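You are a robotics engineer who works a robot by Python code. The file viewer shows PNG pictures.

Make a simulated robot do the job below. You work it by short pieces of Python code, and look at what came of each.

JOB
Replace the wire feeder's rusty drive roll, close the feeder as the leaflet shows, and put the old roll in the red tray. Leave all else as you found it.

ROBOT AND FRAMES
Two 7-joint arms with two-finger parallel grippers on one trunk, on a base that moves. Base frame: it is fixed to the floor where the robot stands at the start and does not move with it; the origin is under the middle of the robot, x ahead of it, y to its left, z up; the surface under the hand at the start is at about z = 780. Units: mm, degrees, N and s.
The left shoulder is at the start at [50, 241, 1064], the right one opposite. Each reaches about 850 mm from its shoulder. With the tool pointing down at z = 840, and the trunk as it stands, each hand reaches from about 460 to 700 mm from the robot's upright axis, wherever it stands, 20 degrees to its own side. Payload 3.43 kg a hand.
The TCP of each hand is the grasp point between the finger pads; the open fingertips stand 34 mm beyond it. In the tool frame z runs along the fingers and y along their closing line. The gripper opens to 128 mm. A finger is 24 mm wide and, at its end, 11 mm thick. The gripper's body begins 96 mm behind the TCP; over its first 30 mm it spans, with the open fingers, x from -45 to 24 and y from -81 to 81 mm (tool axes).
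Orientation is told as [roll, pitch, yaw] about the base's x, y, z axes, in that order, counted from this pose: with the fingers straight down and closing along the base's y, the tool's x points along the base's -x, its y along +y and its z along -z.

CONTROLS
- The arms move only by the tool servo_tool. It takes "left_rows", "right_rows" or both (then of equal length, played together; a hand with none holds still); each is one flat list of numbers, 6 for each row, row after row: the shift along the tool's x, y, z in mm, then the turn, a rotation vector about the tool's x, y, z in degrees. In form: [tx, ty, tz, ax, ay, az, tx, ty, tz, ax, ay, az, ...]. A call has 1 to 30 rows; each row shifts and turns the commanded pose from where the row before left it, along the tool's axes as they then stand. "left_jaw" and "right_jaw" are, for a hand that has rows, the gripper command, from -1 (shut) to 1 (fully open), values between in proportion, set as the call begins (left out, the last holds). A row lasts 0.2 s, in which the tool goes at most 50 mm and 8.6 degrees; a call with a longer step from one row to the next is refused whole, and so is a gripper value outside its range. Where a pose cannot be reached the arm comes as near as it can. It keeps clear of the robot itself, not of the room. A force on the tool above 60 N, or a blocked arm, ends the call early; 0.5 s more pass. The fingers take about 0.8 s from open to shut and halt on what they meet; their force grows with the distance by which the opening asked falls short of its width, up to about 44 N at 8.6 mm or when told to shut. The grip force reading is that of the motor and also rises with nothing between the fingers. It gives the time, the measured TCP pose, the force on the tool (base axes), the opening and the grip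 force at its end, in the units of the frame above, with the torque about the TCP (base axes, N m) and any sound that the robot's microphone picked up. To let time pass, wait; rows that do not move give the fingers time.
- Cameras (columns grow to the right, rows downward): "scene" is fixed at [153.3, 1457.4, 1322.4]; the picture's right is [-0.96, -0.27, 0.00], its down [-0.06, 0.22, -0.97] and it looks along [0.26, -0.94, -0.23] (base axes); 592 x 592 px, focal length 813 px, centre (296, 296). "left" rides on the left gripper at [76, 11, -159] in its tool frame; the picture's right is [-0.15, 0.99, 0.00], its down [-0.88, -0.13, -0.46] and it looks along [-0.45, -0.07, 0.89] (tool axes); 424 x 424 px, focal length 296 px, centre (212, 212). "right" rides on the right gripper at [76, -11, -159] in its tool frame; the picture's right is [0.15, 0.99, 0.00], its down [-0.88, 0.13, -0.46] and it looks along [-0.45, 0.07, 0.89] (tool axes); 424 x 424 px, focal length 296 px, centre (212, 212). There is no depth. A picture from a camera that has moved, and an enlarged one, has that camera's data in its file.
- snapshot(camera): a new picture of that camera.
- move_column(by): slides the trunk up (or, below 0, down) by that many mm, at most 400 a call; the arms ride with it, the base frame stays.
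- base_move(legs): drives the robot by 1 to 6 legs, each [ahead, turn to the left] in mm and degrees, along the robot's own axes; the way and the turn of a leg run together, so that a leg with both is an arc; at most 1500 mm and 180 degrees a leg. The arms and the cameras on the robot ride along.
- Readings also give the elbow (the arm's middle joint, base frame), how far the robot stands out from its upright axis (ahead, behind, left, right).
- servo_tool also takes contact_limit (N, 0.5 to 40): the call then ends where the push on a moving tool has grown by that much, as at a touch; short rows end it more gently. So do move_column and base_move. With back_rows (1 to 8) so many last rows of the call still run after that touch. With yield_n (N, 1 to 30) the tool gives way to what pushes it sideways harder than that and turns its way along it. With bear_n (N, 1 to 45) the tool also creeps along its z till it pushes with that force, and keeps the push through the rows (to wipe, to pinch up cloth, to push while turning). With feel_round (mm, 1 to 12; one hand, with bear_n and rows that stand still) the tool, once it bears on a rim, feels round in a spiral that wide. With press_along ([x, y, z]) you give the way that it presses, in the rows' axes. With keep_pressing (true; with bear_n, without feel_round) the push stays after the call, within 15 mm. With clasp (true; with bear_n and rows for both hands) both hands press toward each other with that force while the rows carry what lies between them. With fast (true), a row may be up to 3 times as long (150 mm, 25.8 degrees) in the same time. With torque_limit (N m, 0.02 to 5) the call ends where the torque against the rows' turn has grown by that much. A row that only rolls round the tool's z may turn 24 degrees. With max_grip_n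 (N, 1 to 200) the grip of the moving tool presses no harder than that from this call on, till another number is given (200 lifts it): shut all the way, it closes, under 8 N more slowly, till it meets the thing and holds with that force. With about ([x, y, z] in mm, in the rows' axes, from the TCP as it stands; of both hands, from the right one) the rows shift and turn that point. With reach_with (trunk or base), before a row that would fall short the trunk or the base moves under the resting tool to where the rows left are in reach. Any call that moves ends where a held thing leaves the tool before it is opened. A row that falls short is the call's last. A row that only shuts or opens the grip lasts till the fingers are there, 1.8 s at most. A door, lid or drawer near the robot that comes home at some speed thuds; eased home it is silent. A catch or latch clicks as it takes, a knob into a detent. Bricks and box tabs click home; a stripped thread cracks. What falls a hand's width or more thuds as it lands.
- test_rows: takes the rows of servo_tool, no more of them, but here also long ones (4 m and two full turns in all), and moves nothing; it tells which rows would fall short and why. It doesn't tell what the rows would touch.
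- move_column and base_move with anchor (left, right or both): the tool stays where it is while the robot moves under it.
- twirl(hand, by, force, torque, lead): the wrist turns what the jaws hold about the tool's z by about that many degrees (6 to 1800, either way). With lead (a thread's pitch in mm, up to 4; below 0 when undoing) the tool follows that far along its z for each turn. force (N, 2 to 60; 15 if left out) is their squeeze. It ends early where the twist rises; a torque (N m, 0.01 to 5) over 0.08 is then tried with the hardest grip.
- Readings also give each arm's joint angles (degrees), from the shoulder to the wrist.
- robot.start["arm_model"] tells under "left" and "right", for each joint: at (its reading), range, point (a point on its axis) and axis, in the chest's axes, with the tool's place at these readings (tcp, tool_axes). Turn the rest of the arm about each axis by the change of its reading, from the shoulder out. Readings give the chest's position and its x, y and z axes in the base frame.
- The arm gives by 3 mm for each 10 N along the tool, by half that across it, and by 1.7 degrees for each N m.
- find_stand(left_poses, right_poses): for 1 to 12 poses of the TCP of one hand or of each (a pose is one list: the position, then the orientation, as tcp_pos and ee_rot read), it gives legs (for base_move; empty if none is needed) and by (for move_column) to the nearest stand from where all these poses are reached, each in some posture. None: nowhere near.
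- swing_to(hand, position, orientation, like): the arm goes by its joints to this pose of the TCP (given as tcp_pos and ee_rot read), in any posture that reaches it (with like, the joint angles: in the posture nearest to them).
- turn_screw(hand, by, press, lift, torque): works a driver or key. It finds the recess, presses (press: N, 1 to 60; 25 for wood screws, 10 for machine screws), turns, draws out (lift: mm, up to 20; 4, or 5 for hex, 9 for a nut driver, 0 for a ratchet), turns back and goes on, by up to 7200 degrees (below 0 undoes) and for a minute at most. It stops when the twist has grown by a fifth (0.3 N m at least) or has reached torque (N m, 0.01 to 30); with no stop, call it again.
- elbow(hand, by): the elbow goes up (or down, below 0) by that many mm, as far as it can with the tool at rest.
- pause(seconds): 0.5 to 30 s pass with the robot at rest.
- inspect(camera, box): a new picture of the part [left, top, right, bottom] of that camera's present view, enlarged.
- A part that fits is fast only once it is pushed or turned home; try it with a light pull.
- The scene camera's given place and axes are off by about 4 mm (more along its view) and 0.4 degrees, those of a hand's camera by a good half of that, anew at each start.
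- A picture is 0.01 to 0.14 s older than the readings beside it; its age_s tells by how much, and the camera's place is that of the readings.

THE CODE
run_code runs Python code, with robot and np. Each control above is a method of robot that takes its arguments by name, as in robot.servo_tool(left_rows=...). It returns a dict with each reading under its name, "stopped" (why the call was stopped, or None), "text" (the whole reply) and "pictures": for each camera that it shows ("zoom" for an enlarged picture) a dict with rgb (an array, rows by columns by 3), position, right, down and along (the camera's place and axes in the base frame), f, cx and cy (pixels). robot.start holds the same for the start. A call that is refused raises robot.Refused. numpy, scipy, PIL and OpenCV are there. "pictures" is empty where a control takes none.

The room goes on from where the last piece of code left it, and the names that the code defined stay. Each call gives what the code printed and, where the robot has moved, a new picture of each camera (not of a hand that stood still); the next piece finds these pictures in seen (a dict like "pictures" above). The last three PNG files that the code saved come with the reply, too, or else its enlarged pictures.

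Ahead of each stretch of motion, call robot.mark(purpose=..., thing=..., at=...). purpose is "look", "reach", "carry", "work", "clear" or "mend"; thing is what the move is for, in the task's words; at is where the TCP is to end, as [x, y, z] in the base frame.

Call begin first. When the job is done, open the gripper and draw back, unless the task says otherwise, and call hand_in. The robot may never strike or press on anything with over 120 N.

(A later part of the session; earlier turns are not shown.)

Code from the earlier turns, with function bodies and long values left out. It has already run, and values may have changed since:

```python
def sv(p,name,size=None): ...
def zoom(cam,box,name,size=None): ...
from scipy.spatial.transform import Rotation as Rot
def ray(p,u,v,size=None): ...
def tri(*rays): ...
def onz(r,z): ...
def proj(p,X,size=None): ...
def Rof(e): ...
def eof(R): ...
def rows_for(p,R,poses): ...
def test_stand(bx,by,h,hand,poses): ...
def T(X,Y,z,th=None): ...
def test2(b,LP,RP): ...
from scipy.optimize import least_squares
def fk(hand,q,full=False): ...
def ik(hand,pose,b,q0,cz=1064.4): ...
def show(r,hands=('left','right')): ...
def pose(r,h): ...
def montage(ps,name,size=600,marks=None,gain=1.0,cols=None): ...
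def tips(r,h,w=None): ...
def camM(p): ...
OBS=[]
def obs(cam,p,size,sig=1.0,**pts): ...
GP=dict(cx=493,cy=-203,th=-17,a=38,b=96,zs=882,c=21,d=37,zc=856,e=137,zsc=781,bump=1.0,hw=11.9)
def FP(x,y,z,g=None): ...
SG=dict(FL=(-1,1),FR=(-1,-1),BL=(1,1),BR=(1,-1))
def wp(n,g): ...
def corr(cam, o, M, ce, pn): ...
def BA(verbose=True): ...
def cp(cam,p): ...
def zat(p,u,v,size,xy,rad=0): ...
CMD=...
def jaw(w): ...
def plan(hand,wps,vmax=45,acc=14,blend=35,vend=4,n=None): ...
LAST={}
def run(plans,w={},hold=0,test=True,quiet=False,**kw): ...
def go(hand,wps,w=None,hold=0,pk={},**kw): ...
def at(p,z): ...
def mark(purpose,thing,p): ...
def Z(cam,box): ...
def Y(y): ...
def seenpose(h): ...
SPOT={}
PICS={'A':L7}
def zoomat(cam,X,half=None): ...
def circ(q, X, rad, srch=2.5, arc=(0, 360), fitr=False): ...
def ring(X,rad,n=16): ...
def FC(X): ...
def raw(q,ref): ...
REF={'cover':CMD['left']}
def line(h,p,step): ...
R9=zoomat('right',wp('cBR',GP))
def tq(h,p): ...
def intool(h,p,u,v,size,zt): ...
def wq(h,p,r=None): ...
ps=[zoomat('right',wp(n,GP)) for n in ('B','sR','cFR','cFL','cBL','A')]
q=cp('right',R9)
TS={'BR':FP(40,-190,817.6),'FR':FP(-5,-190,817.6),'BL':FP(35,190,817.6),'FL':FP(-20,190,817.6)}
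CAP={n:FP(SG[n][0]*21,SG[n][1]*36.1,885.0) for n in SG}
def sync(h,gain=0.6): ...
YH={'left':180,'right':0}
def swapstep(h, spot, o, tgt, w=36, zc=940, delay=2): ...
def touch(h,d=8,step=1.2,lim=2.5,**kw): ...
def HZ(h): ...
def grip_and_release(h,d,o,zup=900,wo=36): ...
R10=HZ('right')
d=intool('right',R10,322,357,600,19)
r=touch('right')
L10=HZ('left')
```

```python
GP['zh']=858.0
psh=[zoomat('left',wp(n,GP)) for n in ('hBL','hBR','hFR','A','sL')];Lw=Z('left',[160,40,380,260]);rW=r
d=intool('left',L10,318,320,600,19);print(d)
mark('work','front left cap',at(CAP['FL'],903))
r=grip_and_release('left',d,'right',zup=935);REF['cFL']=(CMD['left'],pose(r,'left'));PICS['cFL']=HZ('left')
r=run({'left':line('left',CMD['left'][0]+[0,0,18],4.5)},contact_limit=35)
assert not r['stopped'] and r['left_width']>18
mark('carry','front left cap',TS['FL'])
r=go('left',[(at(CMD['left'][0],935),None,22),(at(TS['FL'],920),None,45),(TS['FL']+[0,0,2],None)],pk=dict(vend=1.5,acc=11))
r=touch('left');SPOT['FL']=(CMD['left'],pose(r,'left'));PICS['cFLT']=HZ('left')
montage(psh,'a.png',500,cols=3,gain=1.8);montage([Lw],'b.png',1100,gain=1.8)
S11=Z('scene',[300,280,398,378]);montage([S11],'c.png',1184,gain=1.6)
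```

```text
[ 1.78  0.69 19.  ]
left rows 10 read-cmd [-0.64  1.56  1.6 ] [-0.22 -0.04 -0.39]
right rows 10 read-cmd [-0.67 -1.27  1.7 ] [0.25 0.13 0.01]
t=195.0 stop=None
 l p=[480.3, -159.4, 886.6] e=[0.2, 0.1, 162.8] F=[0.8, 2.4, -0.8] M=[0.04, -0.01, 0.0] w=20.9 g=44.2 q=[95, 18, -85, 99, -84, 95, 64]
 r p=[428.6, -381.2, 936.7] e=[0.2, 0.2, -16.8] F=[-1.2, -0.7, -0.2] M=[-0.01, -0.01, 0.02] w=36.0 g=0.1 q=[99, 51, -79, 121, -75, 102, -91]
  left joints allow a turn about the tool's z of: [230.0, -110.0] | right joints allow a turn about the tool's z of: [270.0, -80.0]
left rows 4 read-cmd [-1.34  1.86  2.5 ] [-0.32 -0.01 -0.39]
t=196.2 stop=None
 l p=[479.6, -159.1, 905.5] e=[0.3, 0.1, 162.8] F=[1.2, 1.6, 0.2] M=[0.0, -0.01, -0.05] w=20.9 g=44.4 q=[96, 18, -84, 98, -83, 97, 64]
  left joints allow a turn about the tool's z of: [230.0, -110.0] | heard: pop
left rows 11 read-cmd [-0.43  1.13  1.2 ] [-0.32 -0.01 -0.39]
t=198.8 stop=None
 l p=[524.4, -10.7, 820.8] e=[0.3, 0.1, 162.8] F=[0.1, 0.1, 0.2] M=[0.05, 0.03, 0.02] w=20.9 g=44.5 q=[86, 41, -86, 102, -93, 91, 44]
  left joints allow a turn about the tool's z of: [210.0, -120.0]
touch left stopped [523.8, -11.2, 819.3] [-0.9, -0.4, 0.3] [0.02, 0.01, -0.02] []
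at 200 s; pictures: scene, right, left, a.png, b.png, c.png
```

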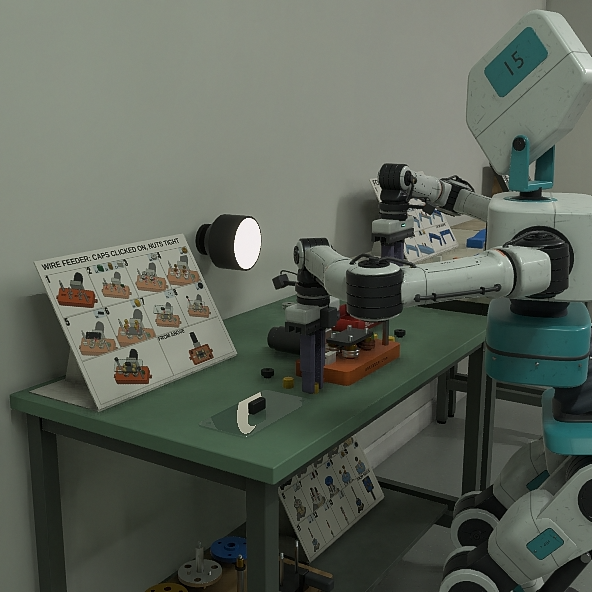

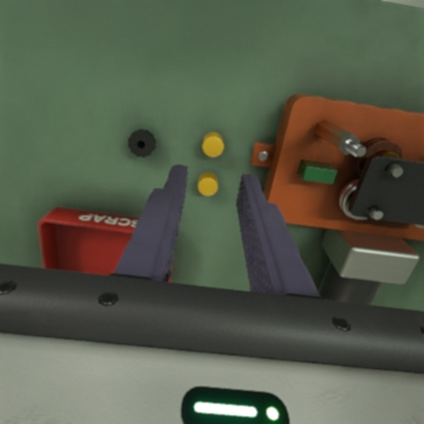

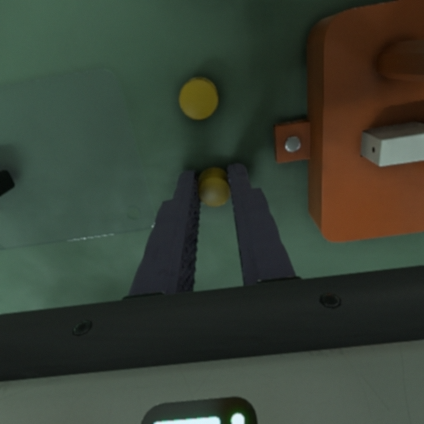

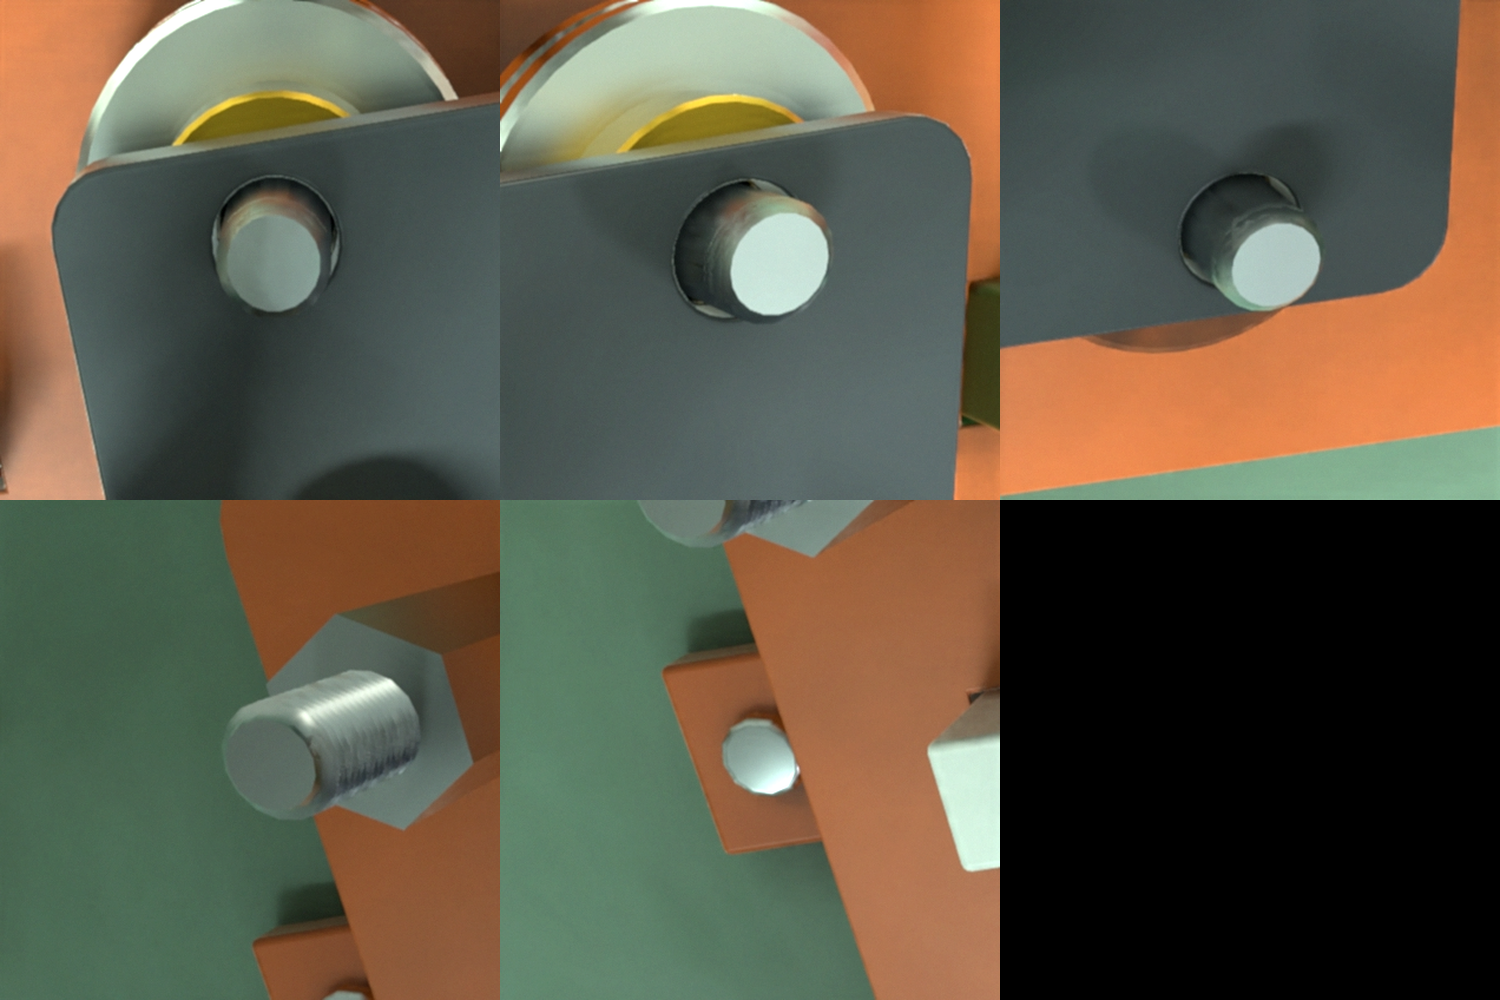

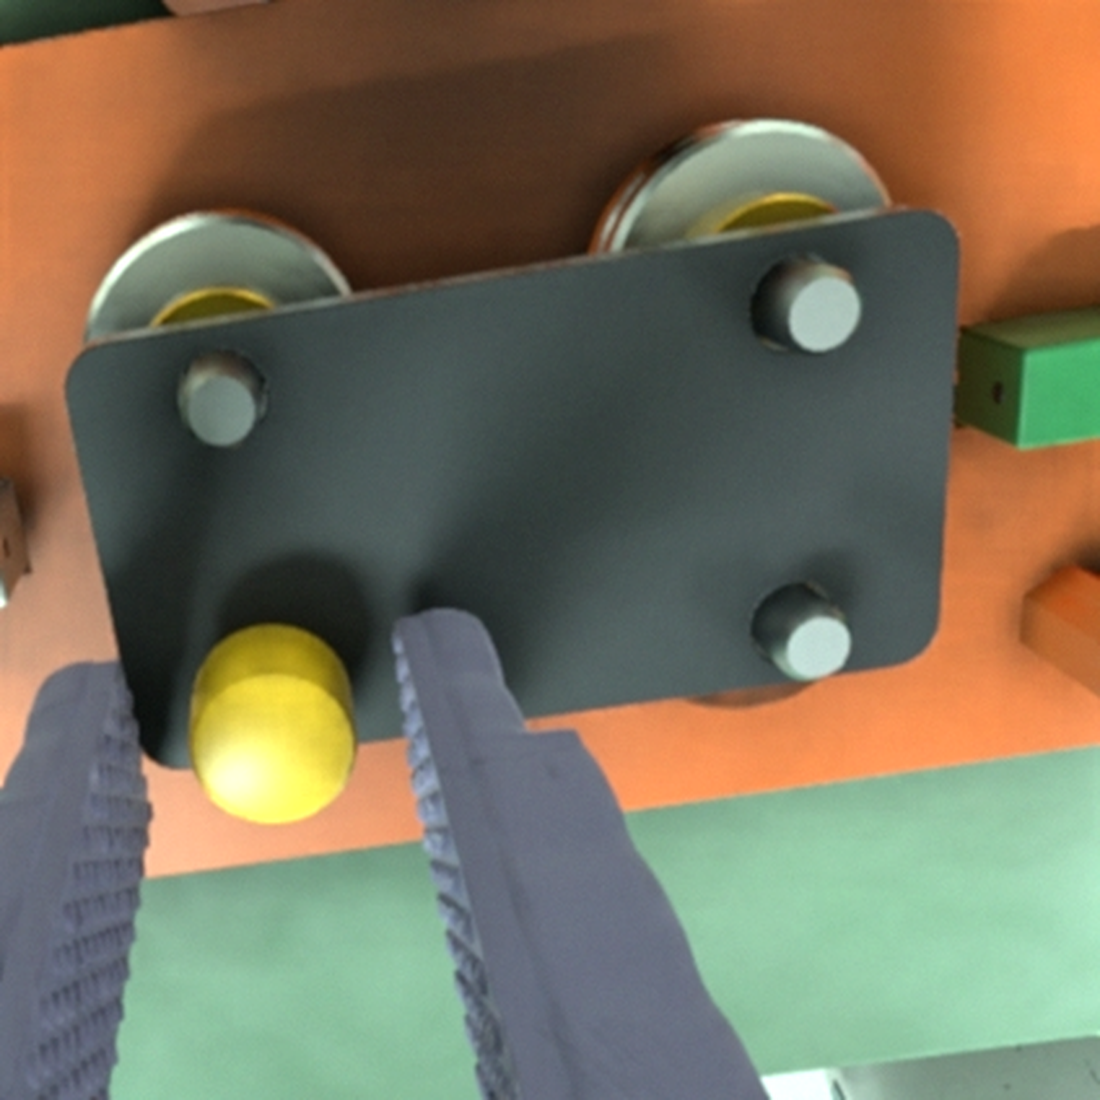

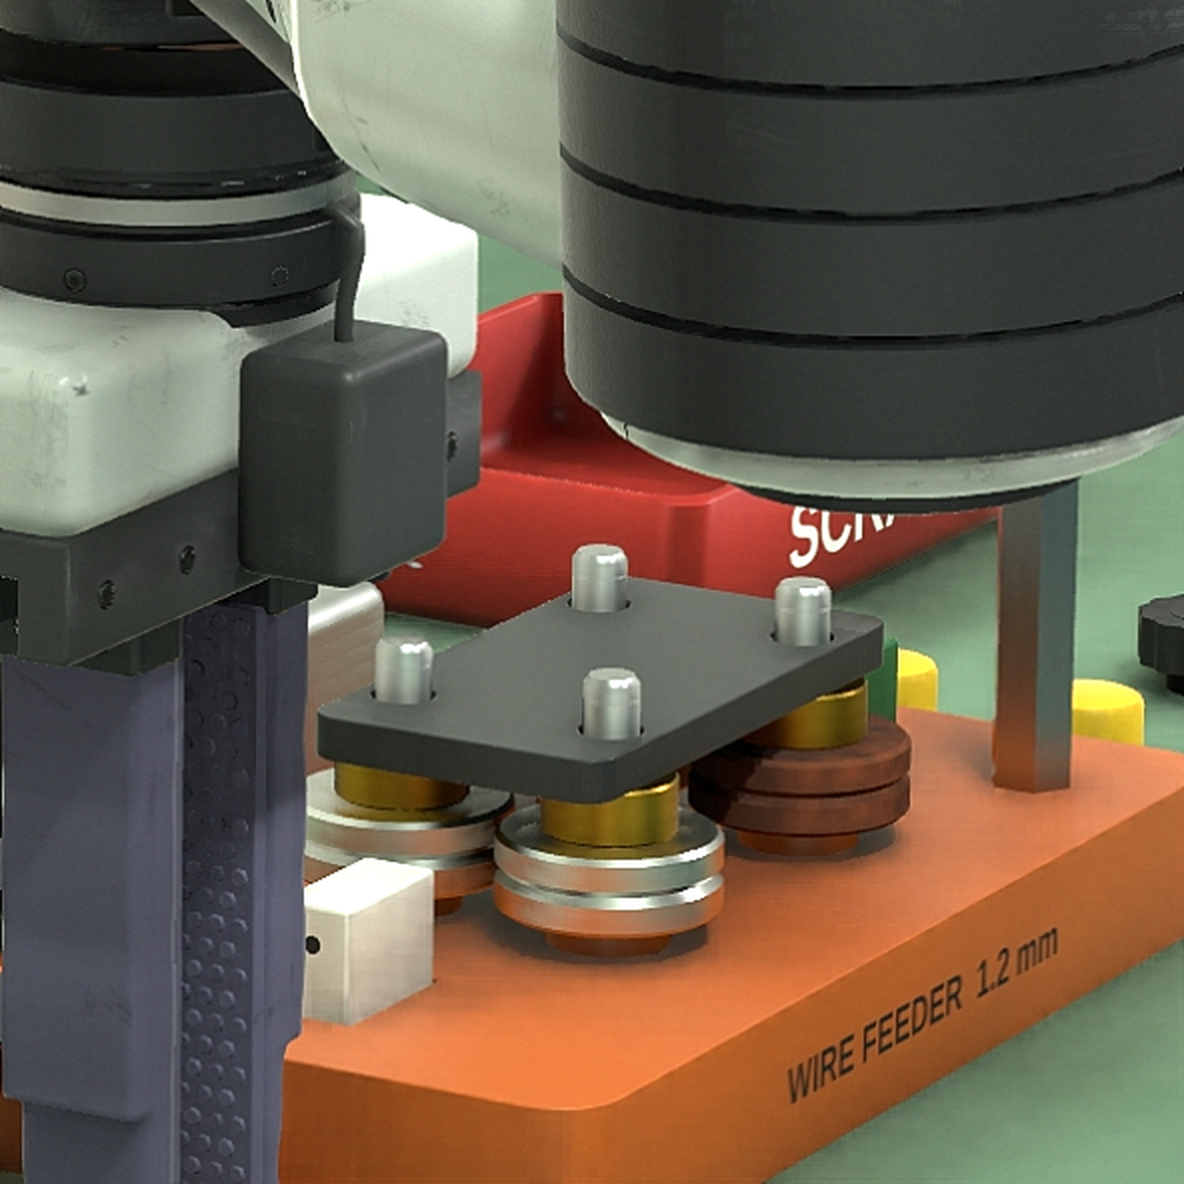

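```python
for p,n,uv in zip(psh,('hBL','hBR','hFR','A','sL'),[(273.5,263),(279,263.5),(276,264.5),(271,266),(260,257)]): obs('left',p,500,0.8,**{n:uv})
obs('scene',S11,1184,hBR=(600,550),hFR=(803,582),hBL=(405,642),hFL=(612,674))
BA()
q=cp('left',Lw);print(q['P'],rW['left_tcp_pos'])
for uv in [(70,420),(112,630),(958,270),(941,610),(350,297),(800,222),(550,717),(880,667)]: print(FC(onz(ray(q,*uv,1100),848)))
s=cp('scene',S11);c=wp('hFL',GP)
print('plate top',zat(s,612,741,1184,c,5.5),'spacer bottom',zat(s,610,846,1184,c,12),'roll bottom',zat(s,610,936,1184,c,19),'guide',zat(s,350,912,1184,FP(-7,98,0)))
```

```text
cx=488.78(0.20) cy=-199.71(0.20) th=-16.83(0.06) a=40.13(0.10) b=92.16(0.16) zs=892.85(0.30) c=20.89(0.05) d=36.18(0.07) zc=866.45(0.32) e=137.55(0.23) zsc=790.87(0.43) bump=1.09(0.13) hw=11.80(0.06) zh=858.73(0.32)
scene [-0.7  -0.97 -4.54  0.28  0.17 -0.02]
left [-0.64  1.18  3.67 -0.09 -0.07  0.19]
right [-0.13 -0.08 -0.82 -0.1  -0.12  0.12]
rms 1.09 [('left', 't_m_p', 2.0), ('left', 'cFL', 3.1), ('scene', 'f4', 2.6)]
[ 478.35 -158.15  887.01] [479.1, -157.9, 885.7]
[ 20.86  55.95 848.  ]
[ -7.58  56.21 848.  ]
[ 21.58 -56.17 848.  ]
[-22.4  -56.43 848.  ]
[ 30.07  18.44 848.  ]
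[ 30.13 -36.8  848.  ]
[-29.78  -2.48 848.  ]
[-29.46 -48.46 848.  ]
plate top 848.3 spacer bottom 831.2 roll bottom 817.1 guide 829.3
at 200 s; pictures: none, as the robot has not moved
```

```python
GPL=FP(0,0,871)
mark('reach','black plate',GPL)
p0=CMD['left'][0]
r=run({'left':[CMD['left']]*3+plan('left',[(at(p0,940),None)],vend=12)},{'left':36},quiet=True)
r=go('left',[(at(GPL,950),None,25),(GPL,None)],w=128,pk=dict(acc=11,vend=3))
def shafts(h,names=('FL','FR','BL','BR'),name='a.png',gain=1.8,size=450):
    qs=[];mk=[];out={}
    for n in names:
        X0=wp('h'+n,GP);q=wq(h,zoomat(h,X0));X,rad,e=circ(q,X0,3.95,srch=3.0)
        out[n]=q['R'].T@(X-q['P']);print(n,'off',(X-X0)[:2],'tool',out[n],e);qs.append(q);mk.append(ring(X,3.95,8))
    montage(qs,name,size,mk,gain);return out,qs
o,qs=shafts('left')
S12=Z('scene',[300,280,398,378]);montage([S12],'b.png',900,gain=1.6)
```

```text
left rows 10 read-cmd [-0.38  3.31 -0.5 ] [-0.07  0.12 -0.29]
t=204.8 stop=None
 l p=[488.4, -196.4, 870.5] e=[0.1, -0.1, 162.9] F=[0.2, 0.9, 0.0] M=[-0.01, -0.02, -0.01] w=127.6 g=0.0 q=[96, 11, -89, 92, -84, 92, 64]
  left joints allow a turn about the tool's z of: [230.0, -110.0]
FL off [1.35 0.76] tool [-18.62 -34.18  11.74] 0.102
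FR off [1.54 1.39] tool [-18.3   37.52  11.86] 0.05
BL off [0.89 0.83] tool [ 22.68 -34.3   11.67] 0.071
BR off [1.12 1.49] tool [23.05 37.36 11.79] 0.046
at 205 s; pictures: scene, left, a.png, b.png
```

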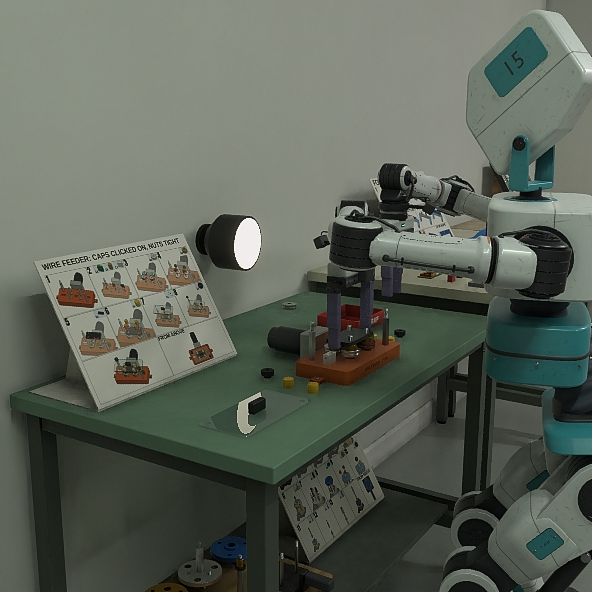

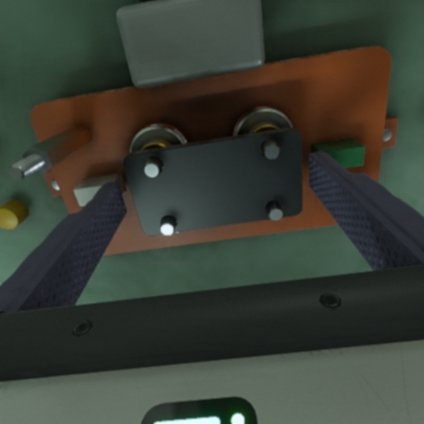

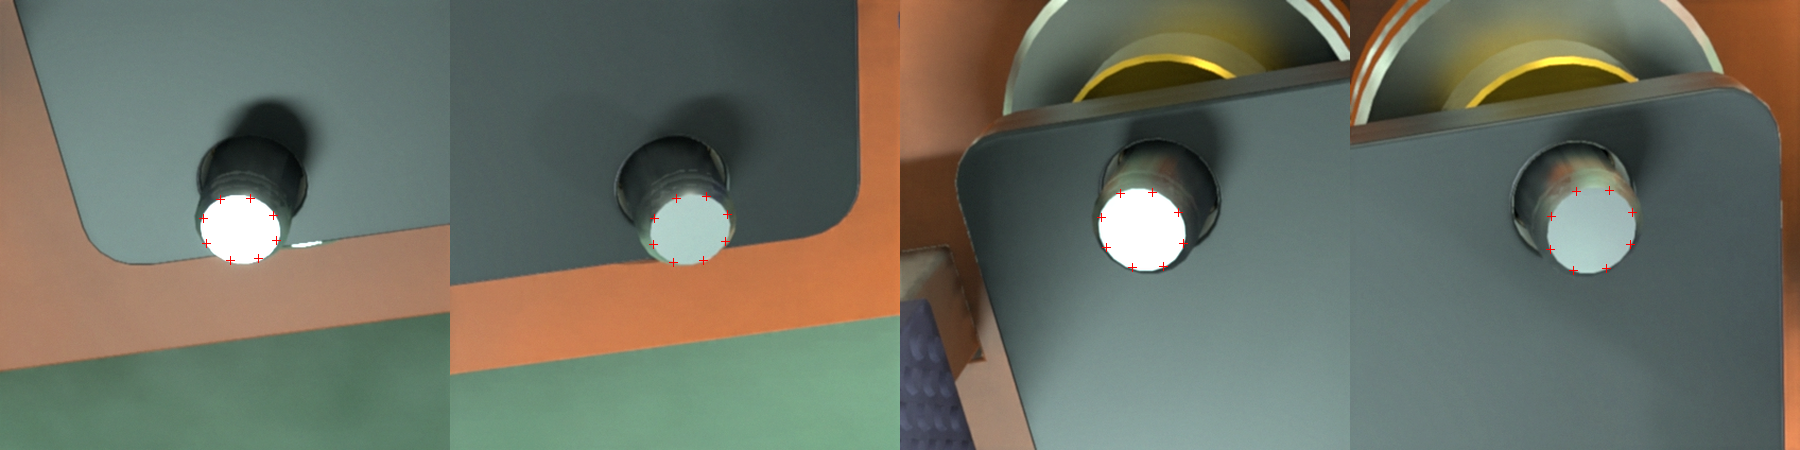

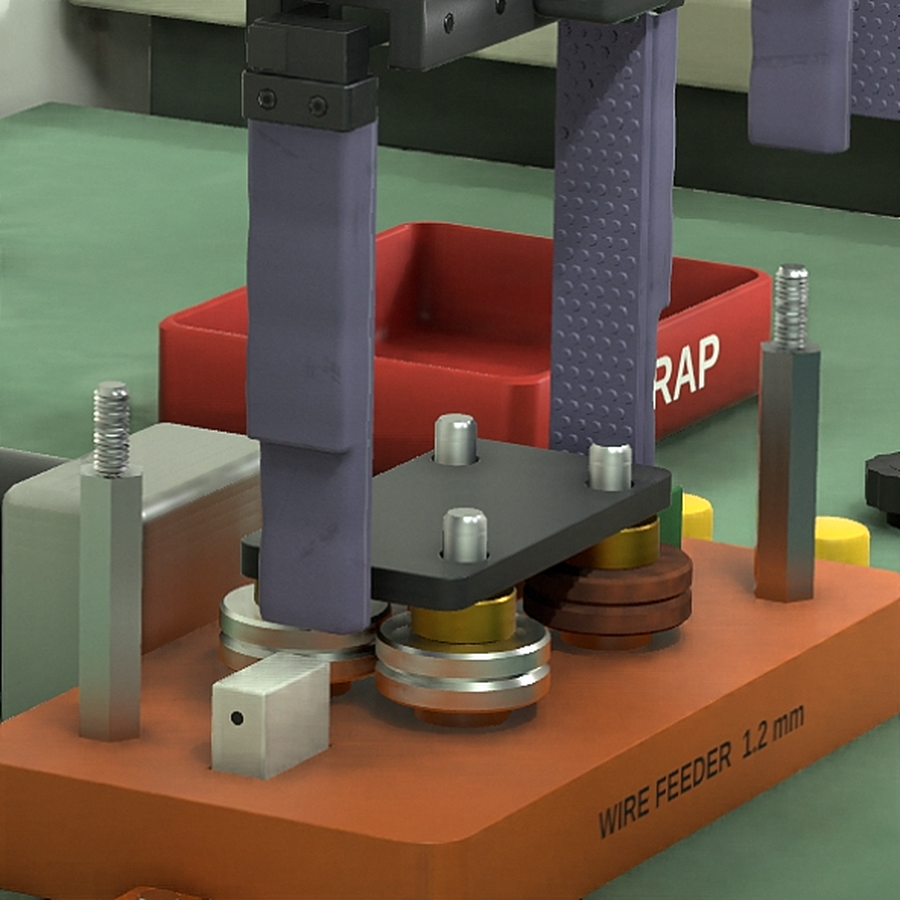

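```python
RAD={'h':4.0,'A':3.1,'B':3.1}
def locate(h,names,name=None,gain=1.8,size=400,extra=[],srch=3.0):
    P0,R0_=pose(LAST['r'],h);rays=[];qs=[];mk=[]
    for n in names:
        X0=wp(n,GP);q=wq(h,zoomat(h,X0));X,rad,e=circ(q,X0,RAD[n[0]],srch=srch)
        o=R0_.T@(q['position']-P0);d=R0_.T@(X-q['position']);rays.append((X0,o,d/np.linalg.norm(d)));qs.append(q);mk.append(ring(X,rad,8))
    rays+=extra
    def f(x):
        R=Rot.from_rotvec(x[3:],degrees=True).as_matrix()@R0_;P=P0+x[:3]
        return np.r_[np.concatenate([np.cross(R.T@(X-P)-o,d) for X,o,d in rays])/0.12,x[:3]/1.2,x[3:]/0.08]
    s=least_squares(f,np.zeros(6),loss='soft_l1',f_scale=2);x=s.x
    P=P0+x[:3];R=Rot.from_rotvec(x[3:],degrees=True).as_matrix()@R0_
    print('locate',h,'FC',FC(P),'e',eof(R),'vs read',x[:3],'vs cmd',P-CMD[h][0],'res',np.linalg.norm(s.fun[:3*len(rays)].reshape(-1,3),axis=1)*.12)
    if name: montage(qs,name,size,mk,gain)
    return P,R
H4=['hFL','hFR','hBL','hBR']
CMD['left']=locate('left',H4)
r=run({'left':[(GPL,Rof(Y(180)))]},{'left':0})
REF['plate']=locate('left',H4,'a.png')
PH=FP(10,215,950)
mark('carry','black plate',PH)
r=run({'left':line('left',GPL+[0,0,22],4.5)},contact_limit=10)
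REF['plateUp']=locate('left',H4,'b.png');PICS['plateUpS']=Z('scene',[300,280,398,378]);montage([PICS['plateUpS']],'c.png',900,gain=1.6)
```

```text
locate left FC [ -1.51   1.57 872.02] e [  0.11  -0.1  162.9 ] vs read [-0.61 -1.37  1.52] vs cmd [-0.99  1.94  1.02] res [0.01 0.03 0.03 0.01]
left rows 1 read-cmd [-0.18 -1.49 -1.  ] [-0.1   0.03  0.13]
t=205.9 stop=None
 l p=[488.6, -201.2, 870.0] e=[0.1, 0.0, 163.3] F=[-0.7, 1.8, -0.3] M=[-0.05, -0.01, -0.01] w=111.5 g=44.3 q=[96, 11, -89, 92, -84, 92, 64]
  left joints allow a turn about the tool's z of: [230.0, -110.0]
locate left FC [ -0.19  -0.62 871.26] e [  0.1  -0.  163.3] vs read [-0.18  0.96  1.26] vs cmd [-0.36 -0.54  0.26] res [0.   0.04 0.02 0.02]
left rows 5 read-cmd [-1.08 -0.69 -1.1 ] [-0.1   0.03  0.13]
t=207.3 stop=None
 l p=[487.7, -200.4, 891.9] e=[0.1, 0.0, 163.3] F=[0.3, -0.1, -1.3] M=[0.0, -0.01, 0.0] w=111.5 g=43.4 q=[98, 10, -88, 91, -82, 93, 64]
  left joints allow a turn about the tool's z of: [230.0, -110.0]
locate left FC [  0.24  -1.12 890.67] e [  0.13   0.01 163.47] vs read [ 0.99 -0.45 -1.23] vs cmd [-0.09 -1.14 -2.33] res [1.42 1.27 0.73 1.01]
at 207 s; pictures: scene, left, a.png, b.png, c.png
```

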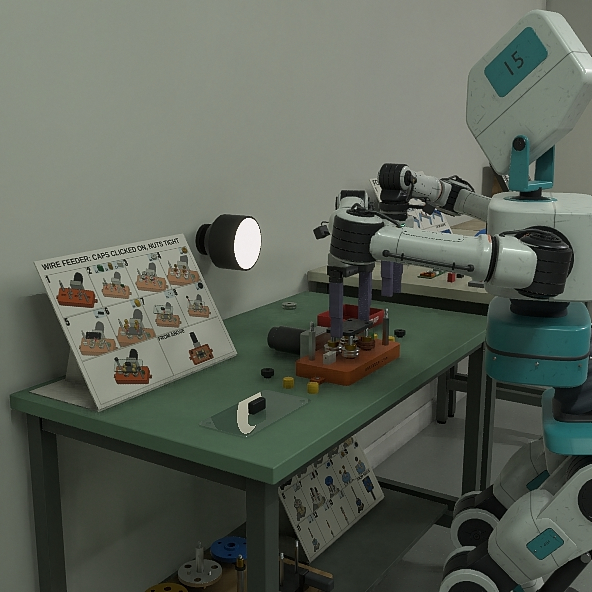

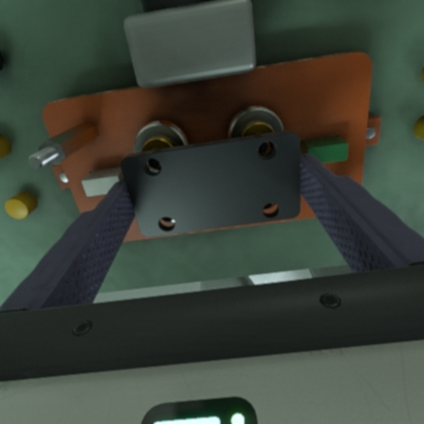

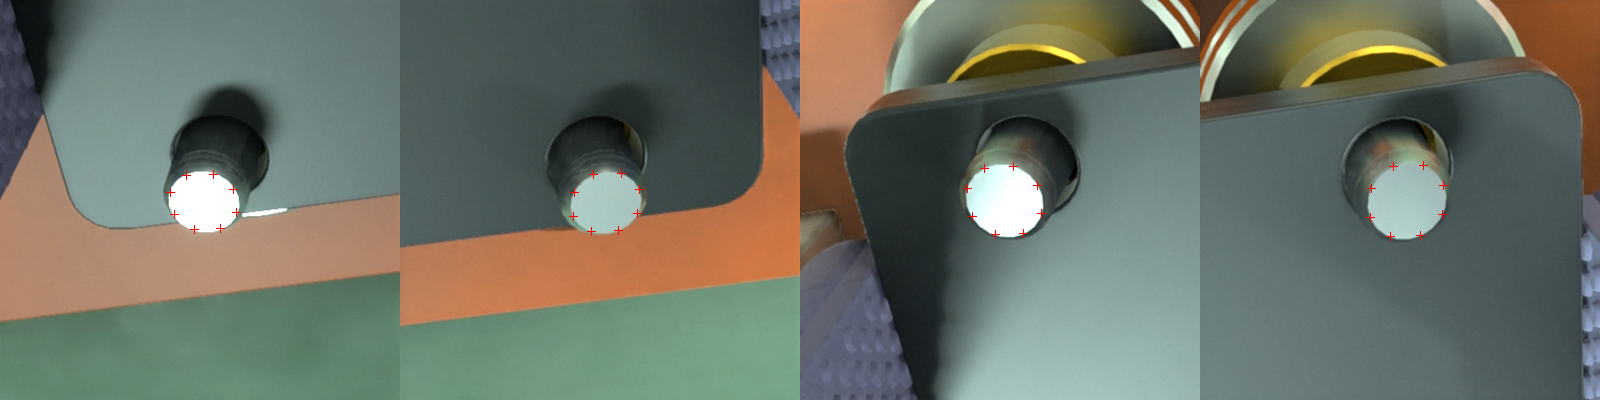

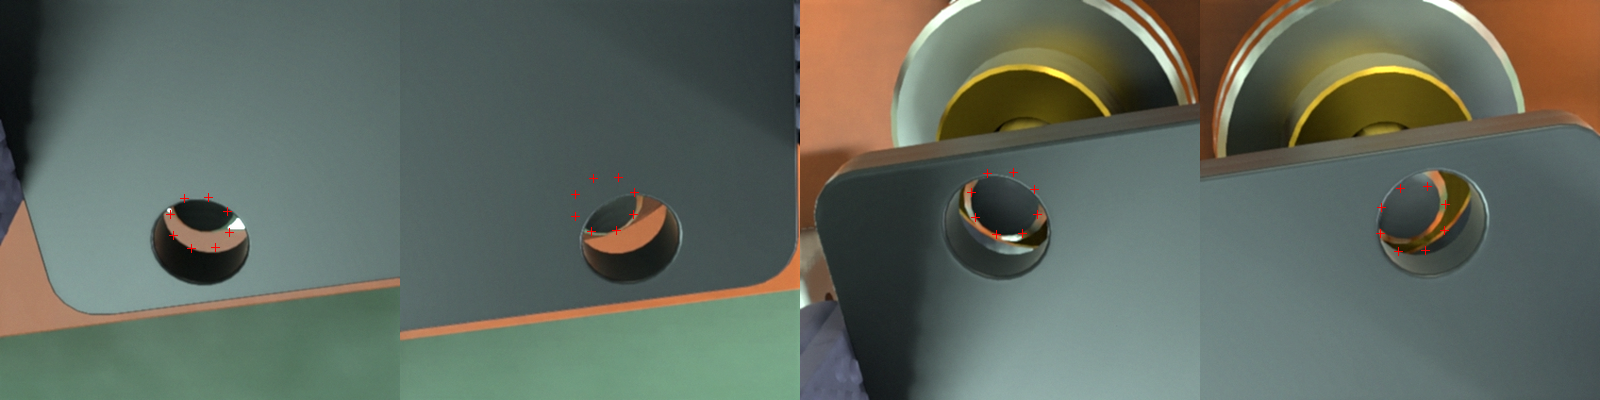

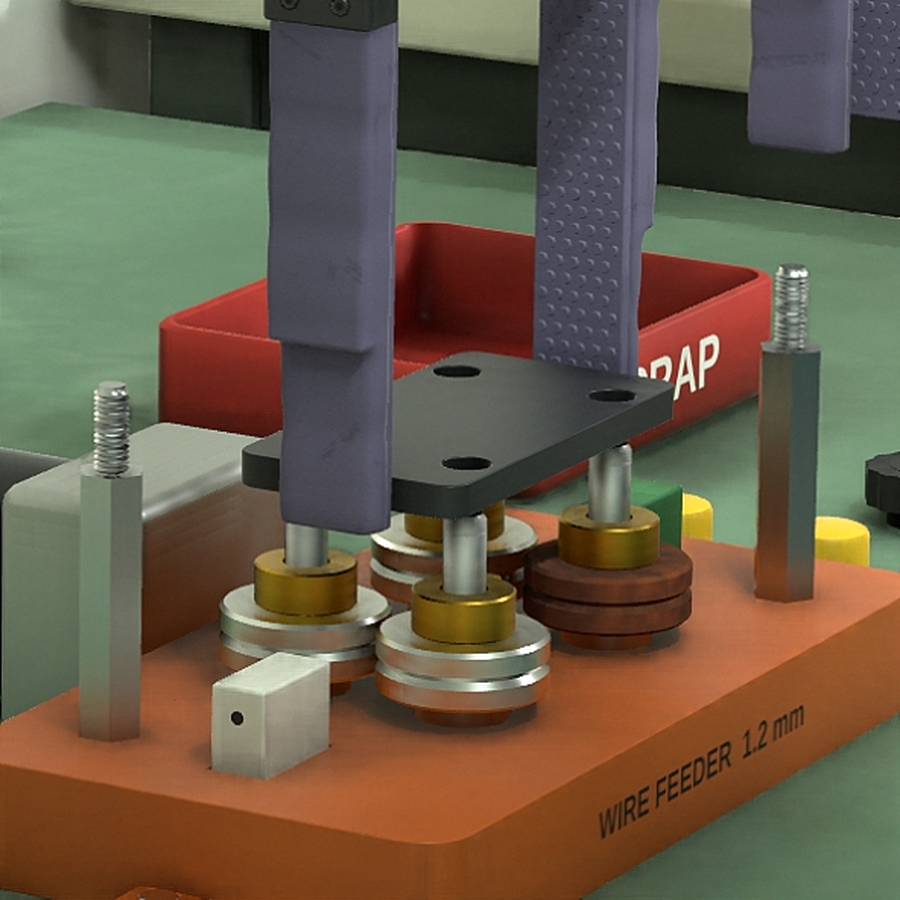

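```python
RAD['s']=4.0
PICS['plateUp']={n:zoomat('left',wp(n,GP)) for n in ('A','sR','sL','hBL','hBR')};rPU=r
REF['plateUp']=locate('left',['A','sR'],'b.png')
PH=FP(40,210,950);GS=FP(-20.9,-36.15,867)
sync('right',.5)
a=plan('left',[(at(GPL,950),None,22),(PH,None)],acc=11)
b=[CMD['right']]*3+plan('right',[(at(GS,945),Y(0),22),(at(GS,870),None)],acc=11,vend=3)
r=run({'left':a,'right':b},{'right':38})
CMD['right']=locate('right',H4+['B'],'a.png',gain=1.3)
R11=Z('right',[110,90,350,330]);montage([R11],'c.png',1000,gain=1.3)
```

```text
locate left FC [ -0.2   -1.   891.79] e [  0.1    0.   163.31] vs read [ 0.6  -0.2  -0.11] vs cmd [-0.48 -0.9  -1.21] res [0.   0.01]
left rows 13 read-cmd [-0.28 -0.21 -2.6 ] [-0.18 -0.26 -0.07]
right rows 13 read-cmd [-0.21 -1.04 -1.1 ] [0.25 0.13 0.03]
t=210.2 stop=None
 l p=[587.6, -10.5, 947.4] e=[0.1, 0.3, 163.1] F=[-0.4, -0.1, -1.5] M=[-0.02, -0.01, -0.02] w=111.5 g=43.6 q=[101, 32, -85, 81, -83, 102, 34]
 r p=[458.1, -229.3, 868.9] e=[0.2, 0.2, -16.8] F=[0.4, -0.3, 0.5] M=[-0.02, -0.01, -0.02] w=39.0 g=0.0 q=[94, 22, -87, 106, -85, 93, -79]
  left joints allow a turn about the tool's z of: [200.0, -140.0] | right joints allow a turn about the tool's z of: [250.0, -90.0]
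locate right FC [-20.32 -37.82 870.66] e [  0.18   0.18 -16.76] vs read [ 0.28 -0.73  1.76] vs cmd [ 0.07 -1.77  0.66] res [0.08 0.14 0.09 0.14 0.12]
at 210 s; pictures: scene, right, left, b.png, a.png, c.png
```

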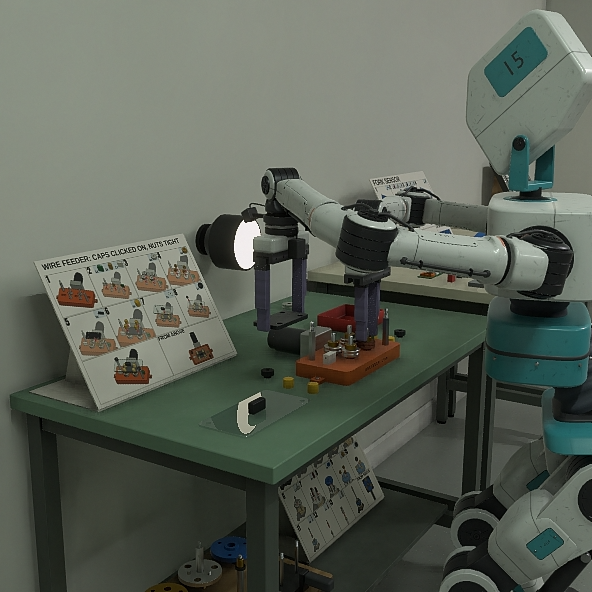

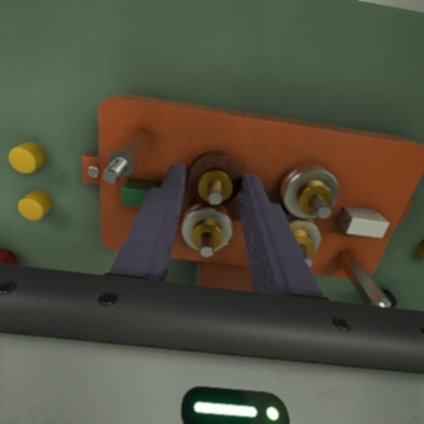

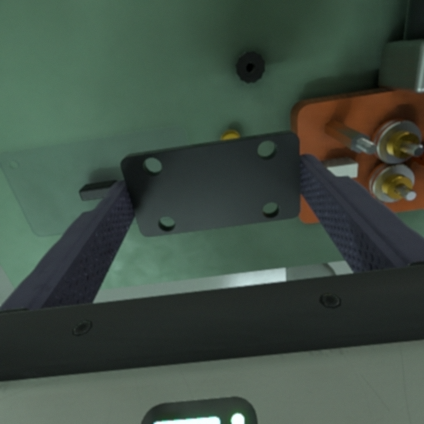

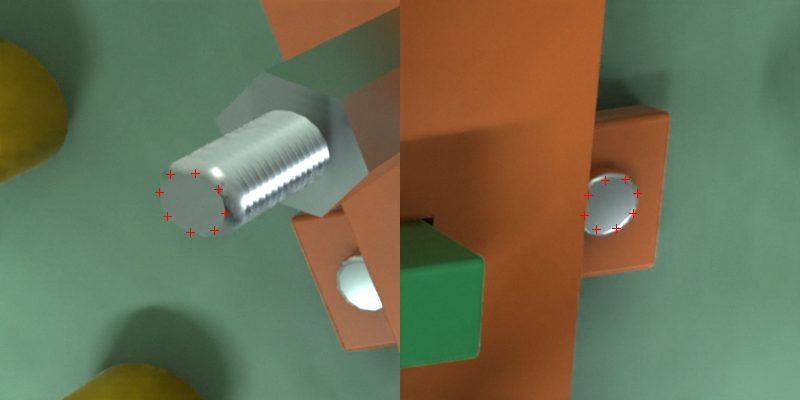

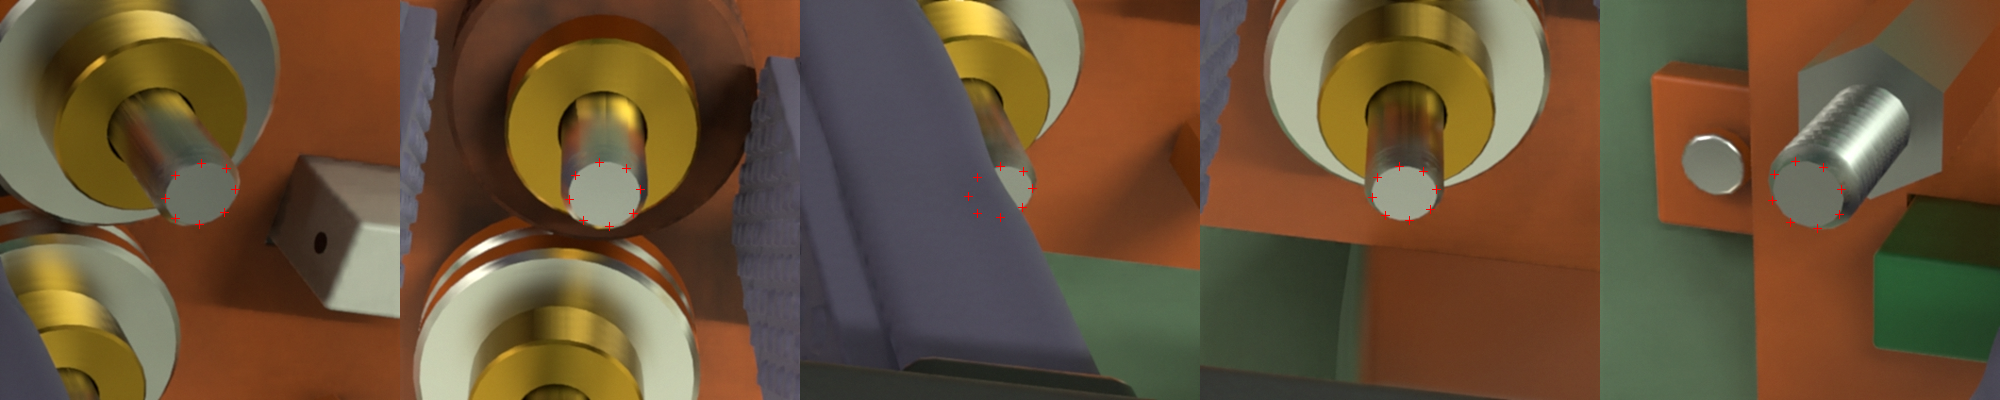

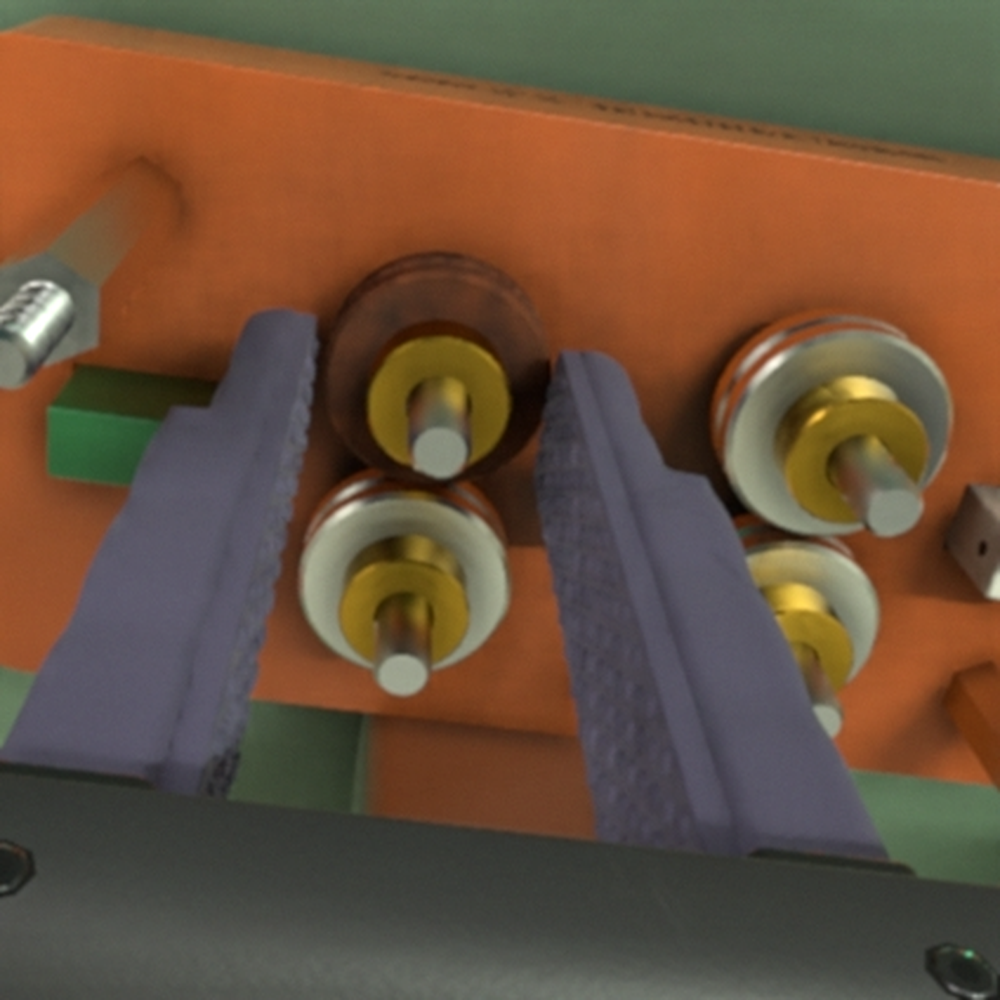

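```python
GS=at(wp('hFR',GP),866.8)
mark('reach','brass spacer',GS)
r=run({'right':[(GS,Rof(Y(0)))]},{'right':0},max_grip_n=30)
REF['spacer']=locate('right',['hFL','hFR','hBR','B']);PICS['spacer']=HZ('right')
TSP=FP(-98,-45,866.8-49.6)
mark('carry','brass spacer',TSP)
r=run({'right':line('right',GS+[0,0,31],5)},contact_limit=10)
assert not r['stopped'] and r['right_width']>20
Rm=Z('right',[110,60,350,300]);Rm=wq('right',Rm)
r=go('right',[(at(GS,915),None,10),(at(TSP,905),None,35),(TSP+[0,0,2.5],None)],pk=dict(vend=1.5,acc=9))
r=touch('right');SPOT['spacer']=(CMD['right'],pose(r,'right'));PICS['spacerT']=HZ('right')
montage([Rm],'a.png',1000,gain=1.3)
Rn=wq('right',Z('right',[120,140,380,400]));montage([Rn],'b.png',800,gain=1.3)
```

```text
right rows 1 read-cmd [-0.42  1.49 -0.3 ] [-0.44 -0.08  0.03]
t=211.0 stop=None
 r p=[457.9, -226.8, 866.5] e=[-0.4, -0.2, -16.8] F=[0.3, -0.6, -0.1] M=[0.0, -0.03, 0.01] w=23.3 g=23.5 q=[94, 22, -87, 106, -86, 93, -79]
  right joints allow a turn about the tool's z of: [250.0, -90.0]
locate right FC [-20.59 -35.77 867.24] e [ -0.41  -0.19 -16.78] vs read [ 0.81 -1.19  0.74] vs cmd [0.4  0.3  0.44] res [0.1  0.12 0.08 0.11]
right rows 7 read-cmd [-0.22 -0.31 -0.7 ] [-0.41  0.02  0.03]
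t=212.9 stop=None
 r p=[458.1, -228.6, 897.1] e=[-0.4, -0.1, -16.8] F=[0.3, -0.8, -0.7] M=[0.01, -0.02, 0.02] w=23.0 g=26.2 q=[96, 21, -85, 105, -82, 96, -79]
  right joints allow a turn about the tool's z of: [290.0, -90.0]
right rows 9 read-cmd [ 0.85 -0.6  -0.8 ] [-0.41  0.02  0.03]
t=214.8 stop=None
 r p=[382.8, -215.0, 818.9] e=[-0.4, -0.1, -16.8] F=[0.1, -0.4, -0.8] M=[-0.01, 0.04, -0.02] w=23.0 g=26.5 q=[90, 20, -92, 119, -91, 88, -64]
  right joints allow a turn about the tool's z of: [230.0, -100.0]
touch right stopped [381.9, -214.2, 816.5] [0.4, 0.0, 0.8] [0.03, 0.04, 0.0] []
at 216 s; pictures: scene, right, a.png, b.png
```

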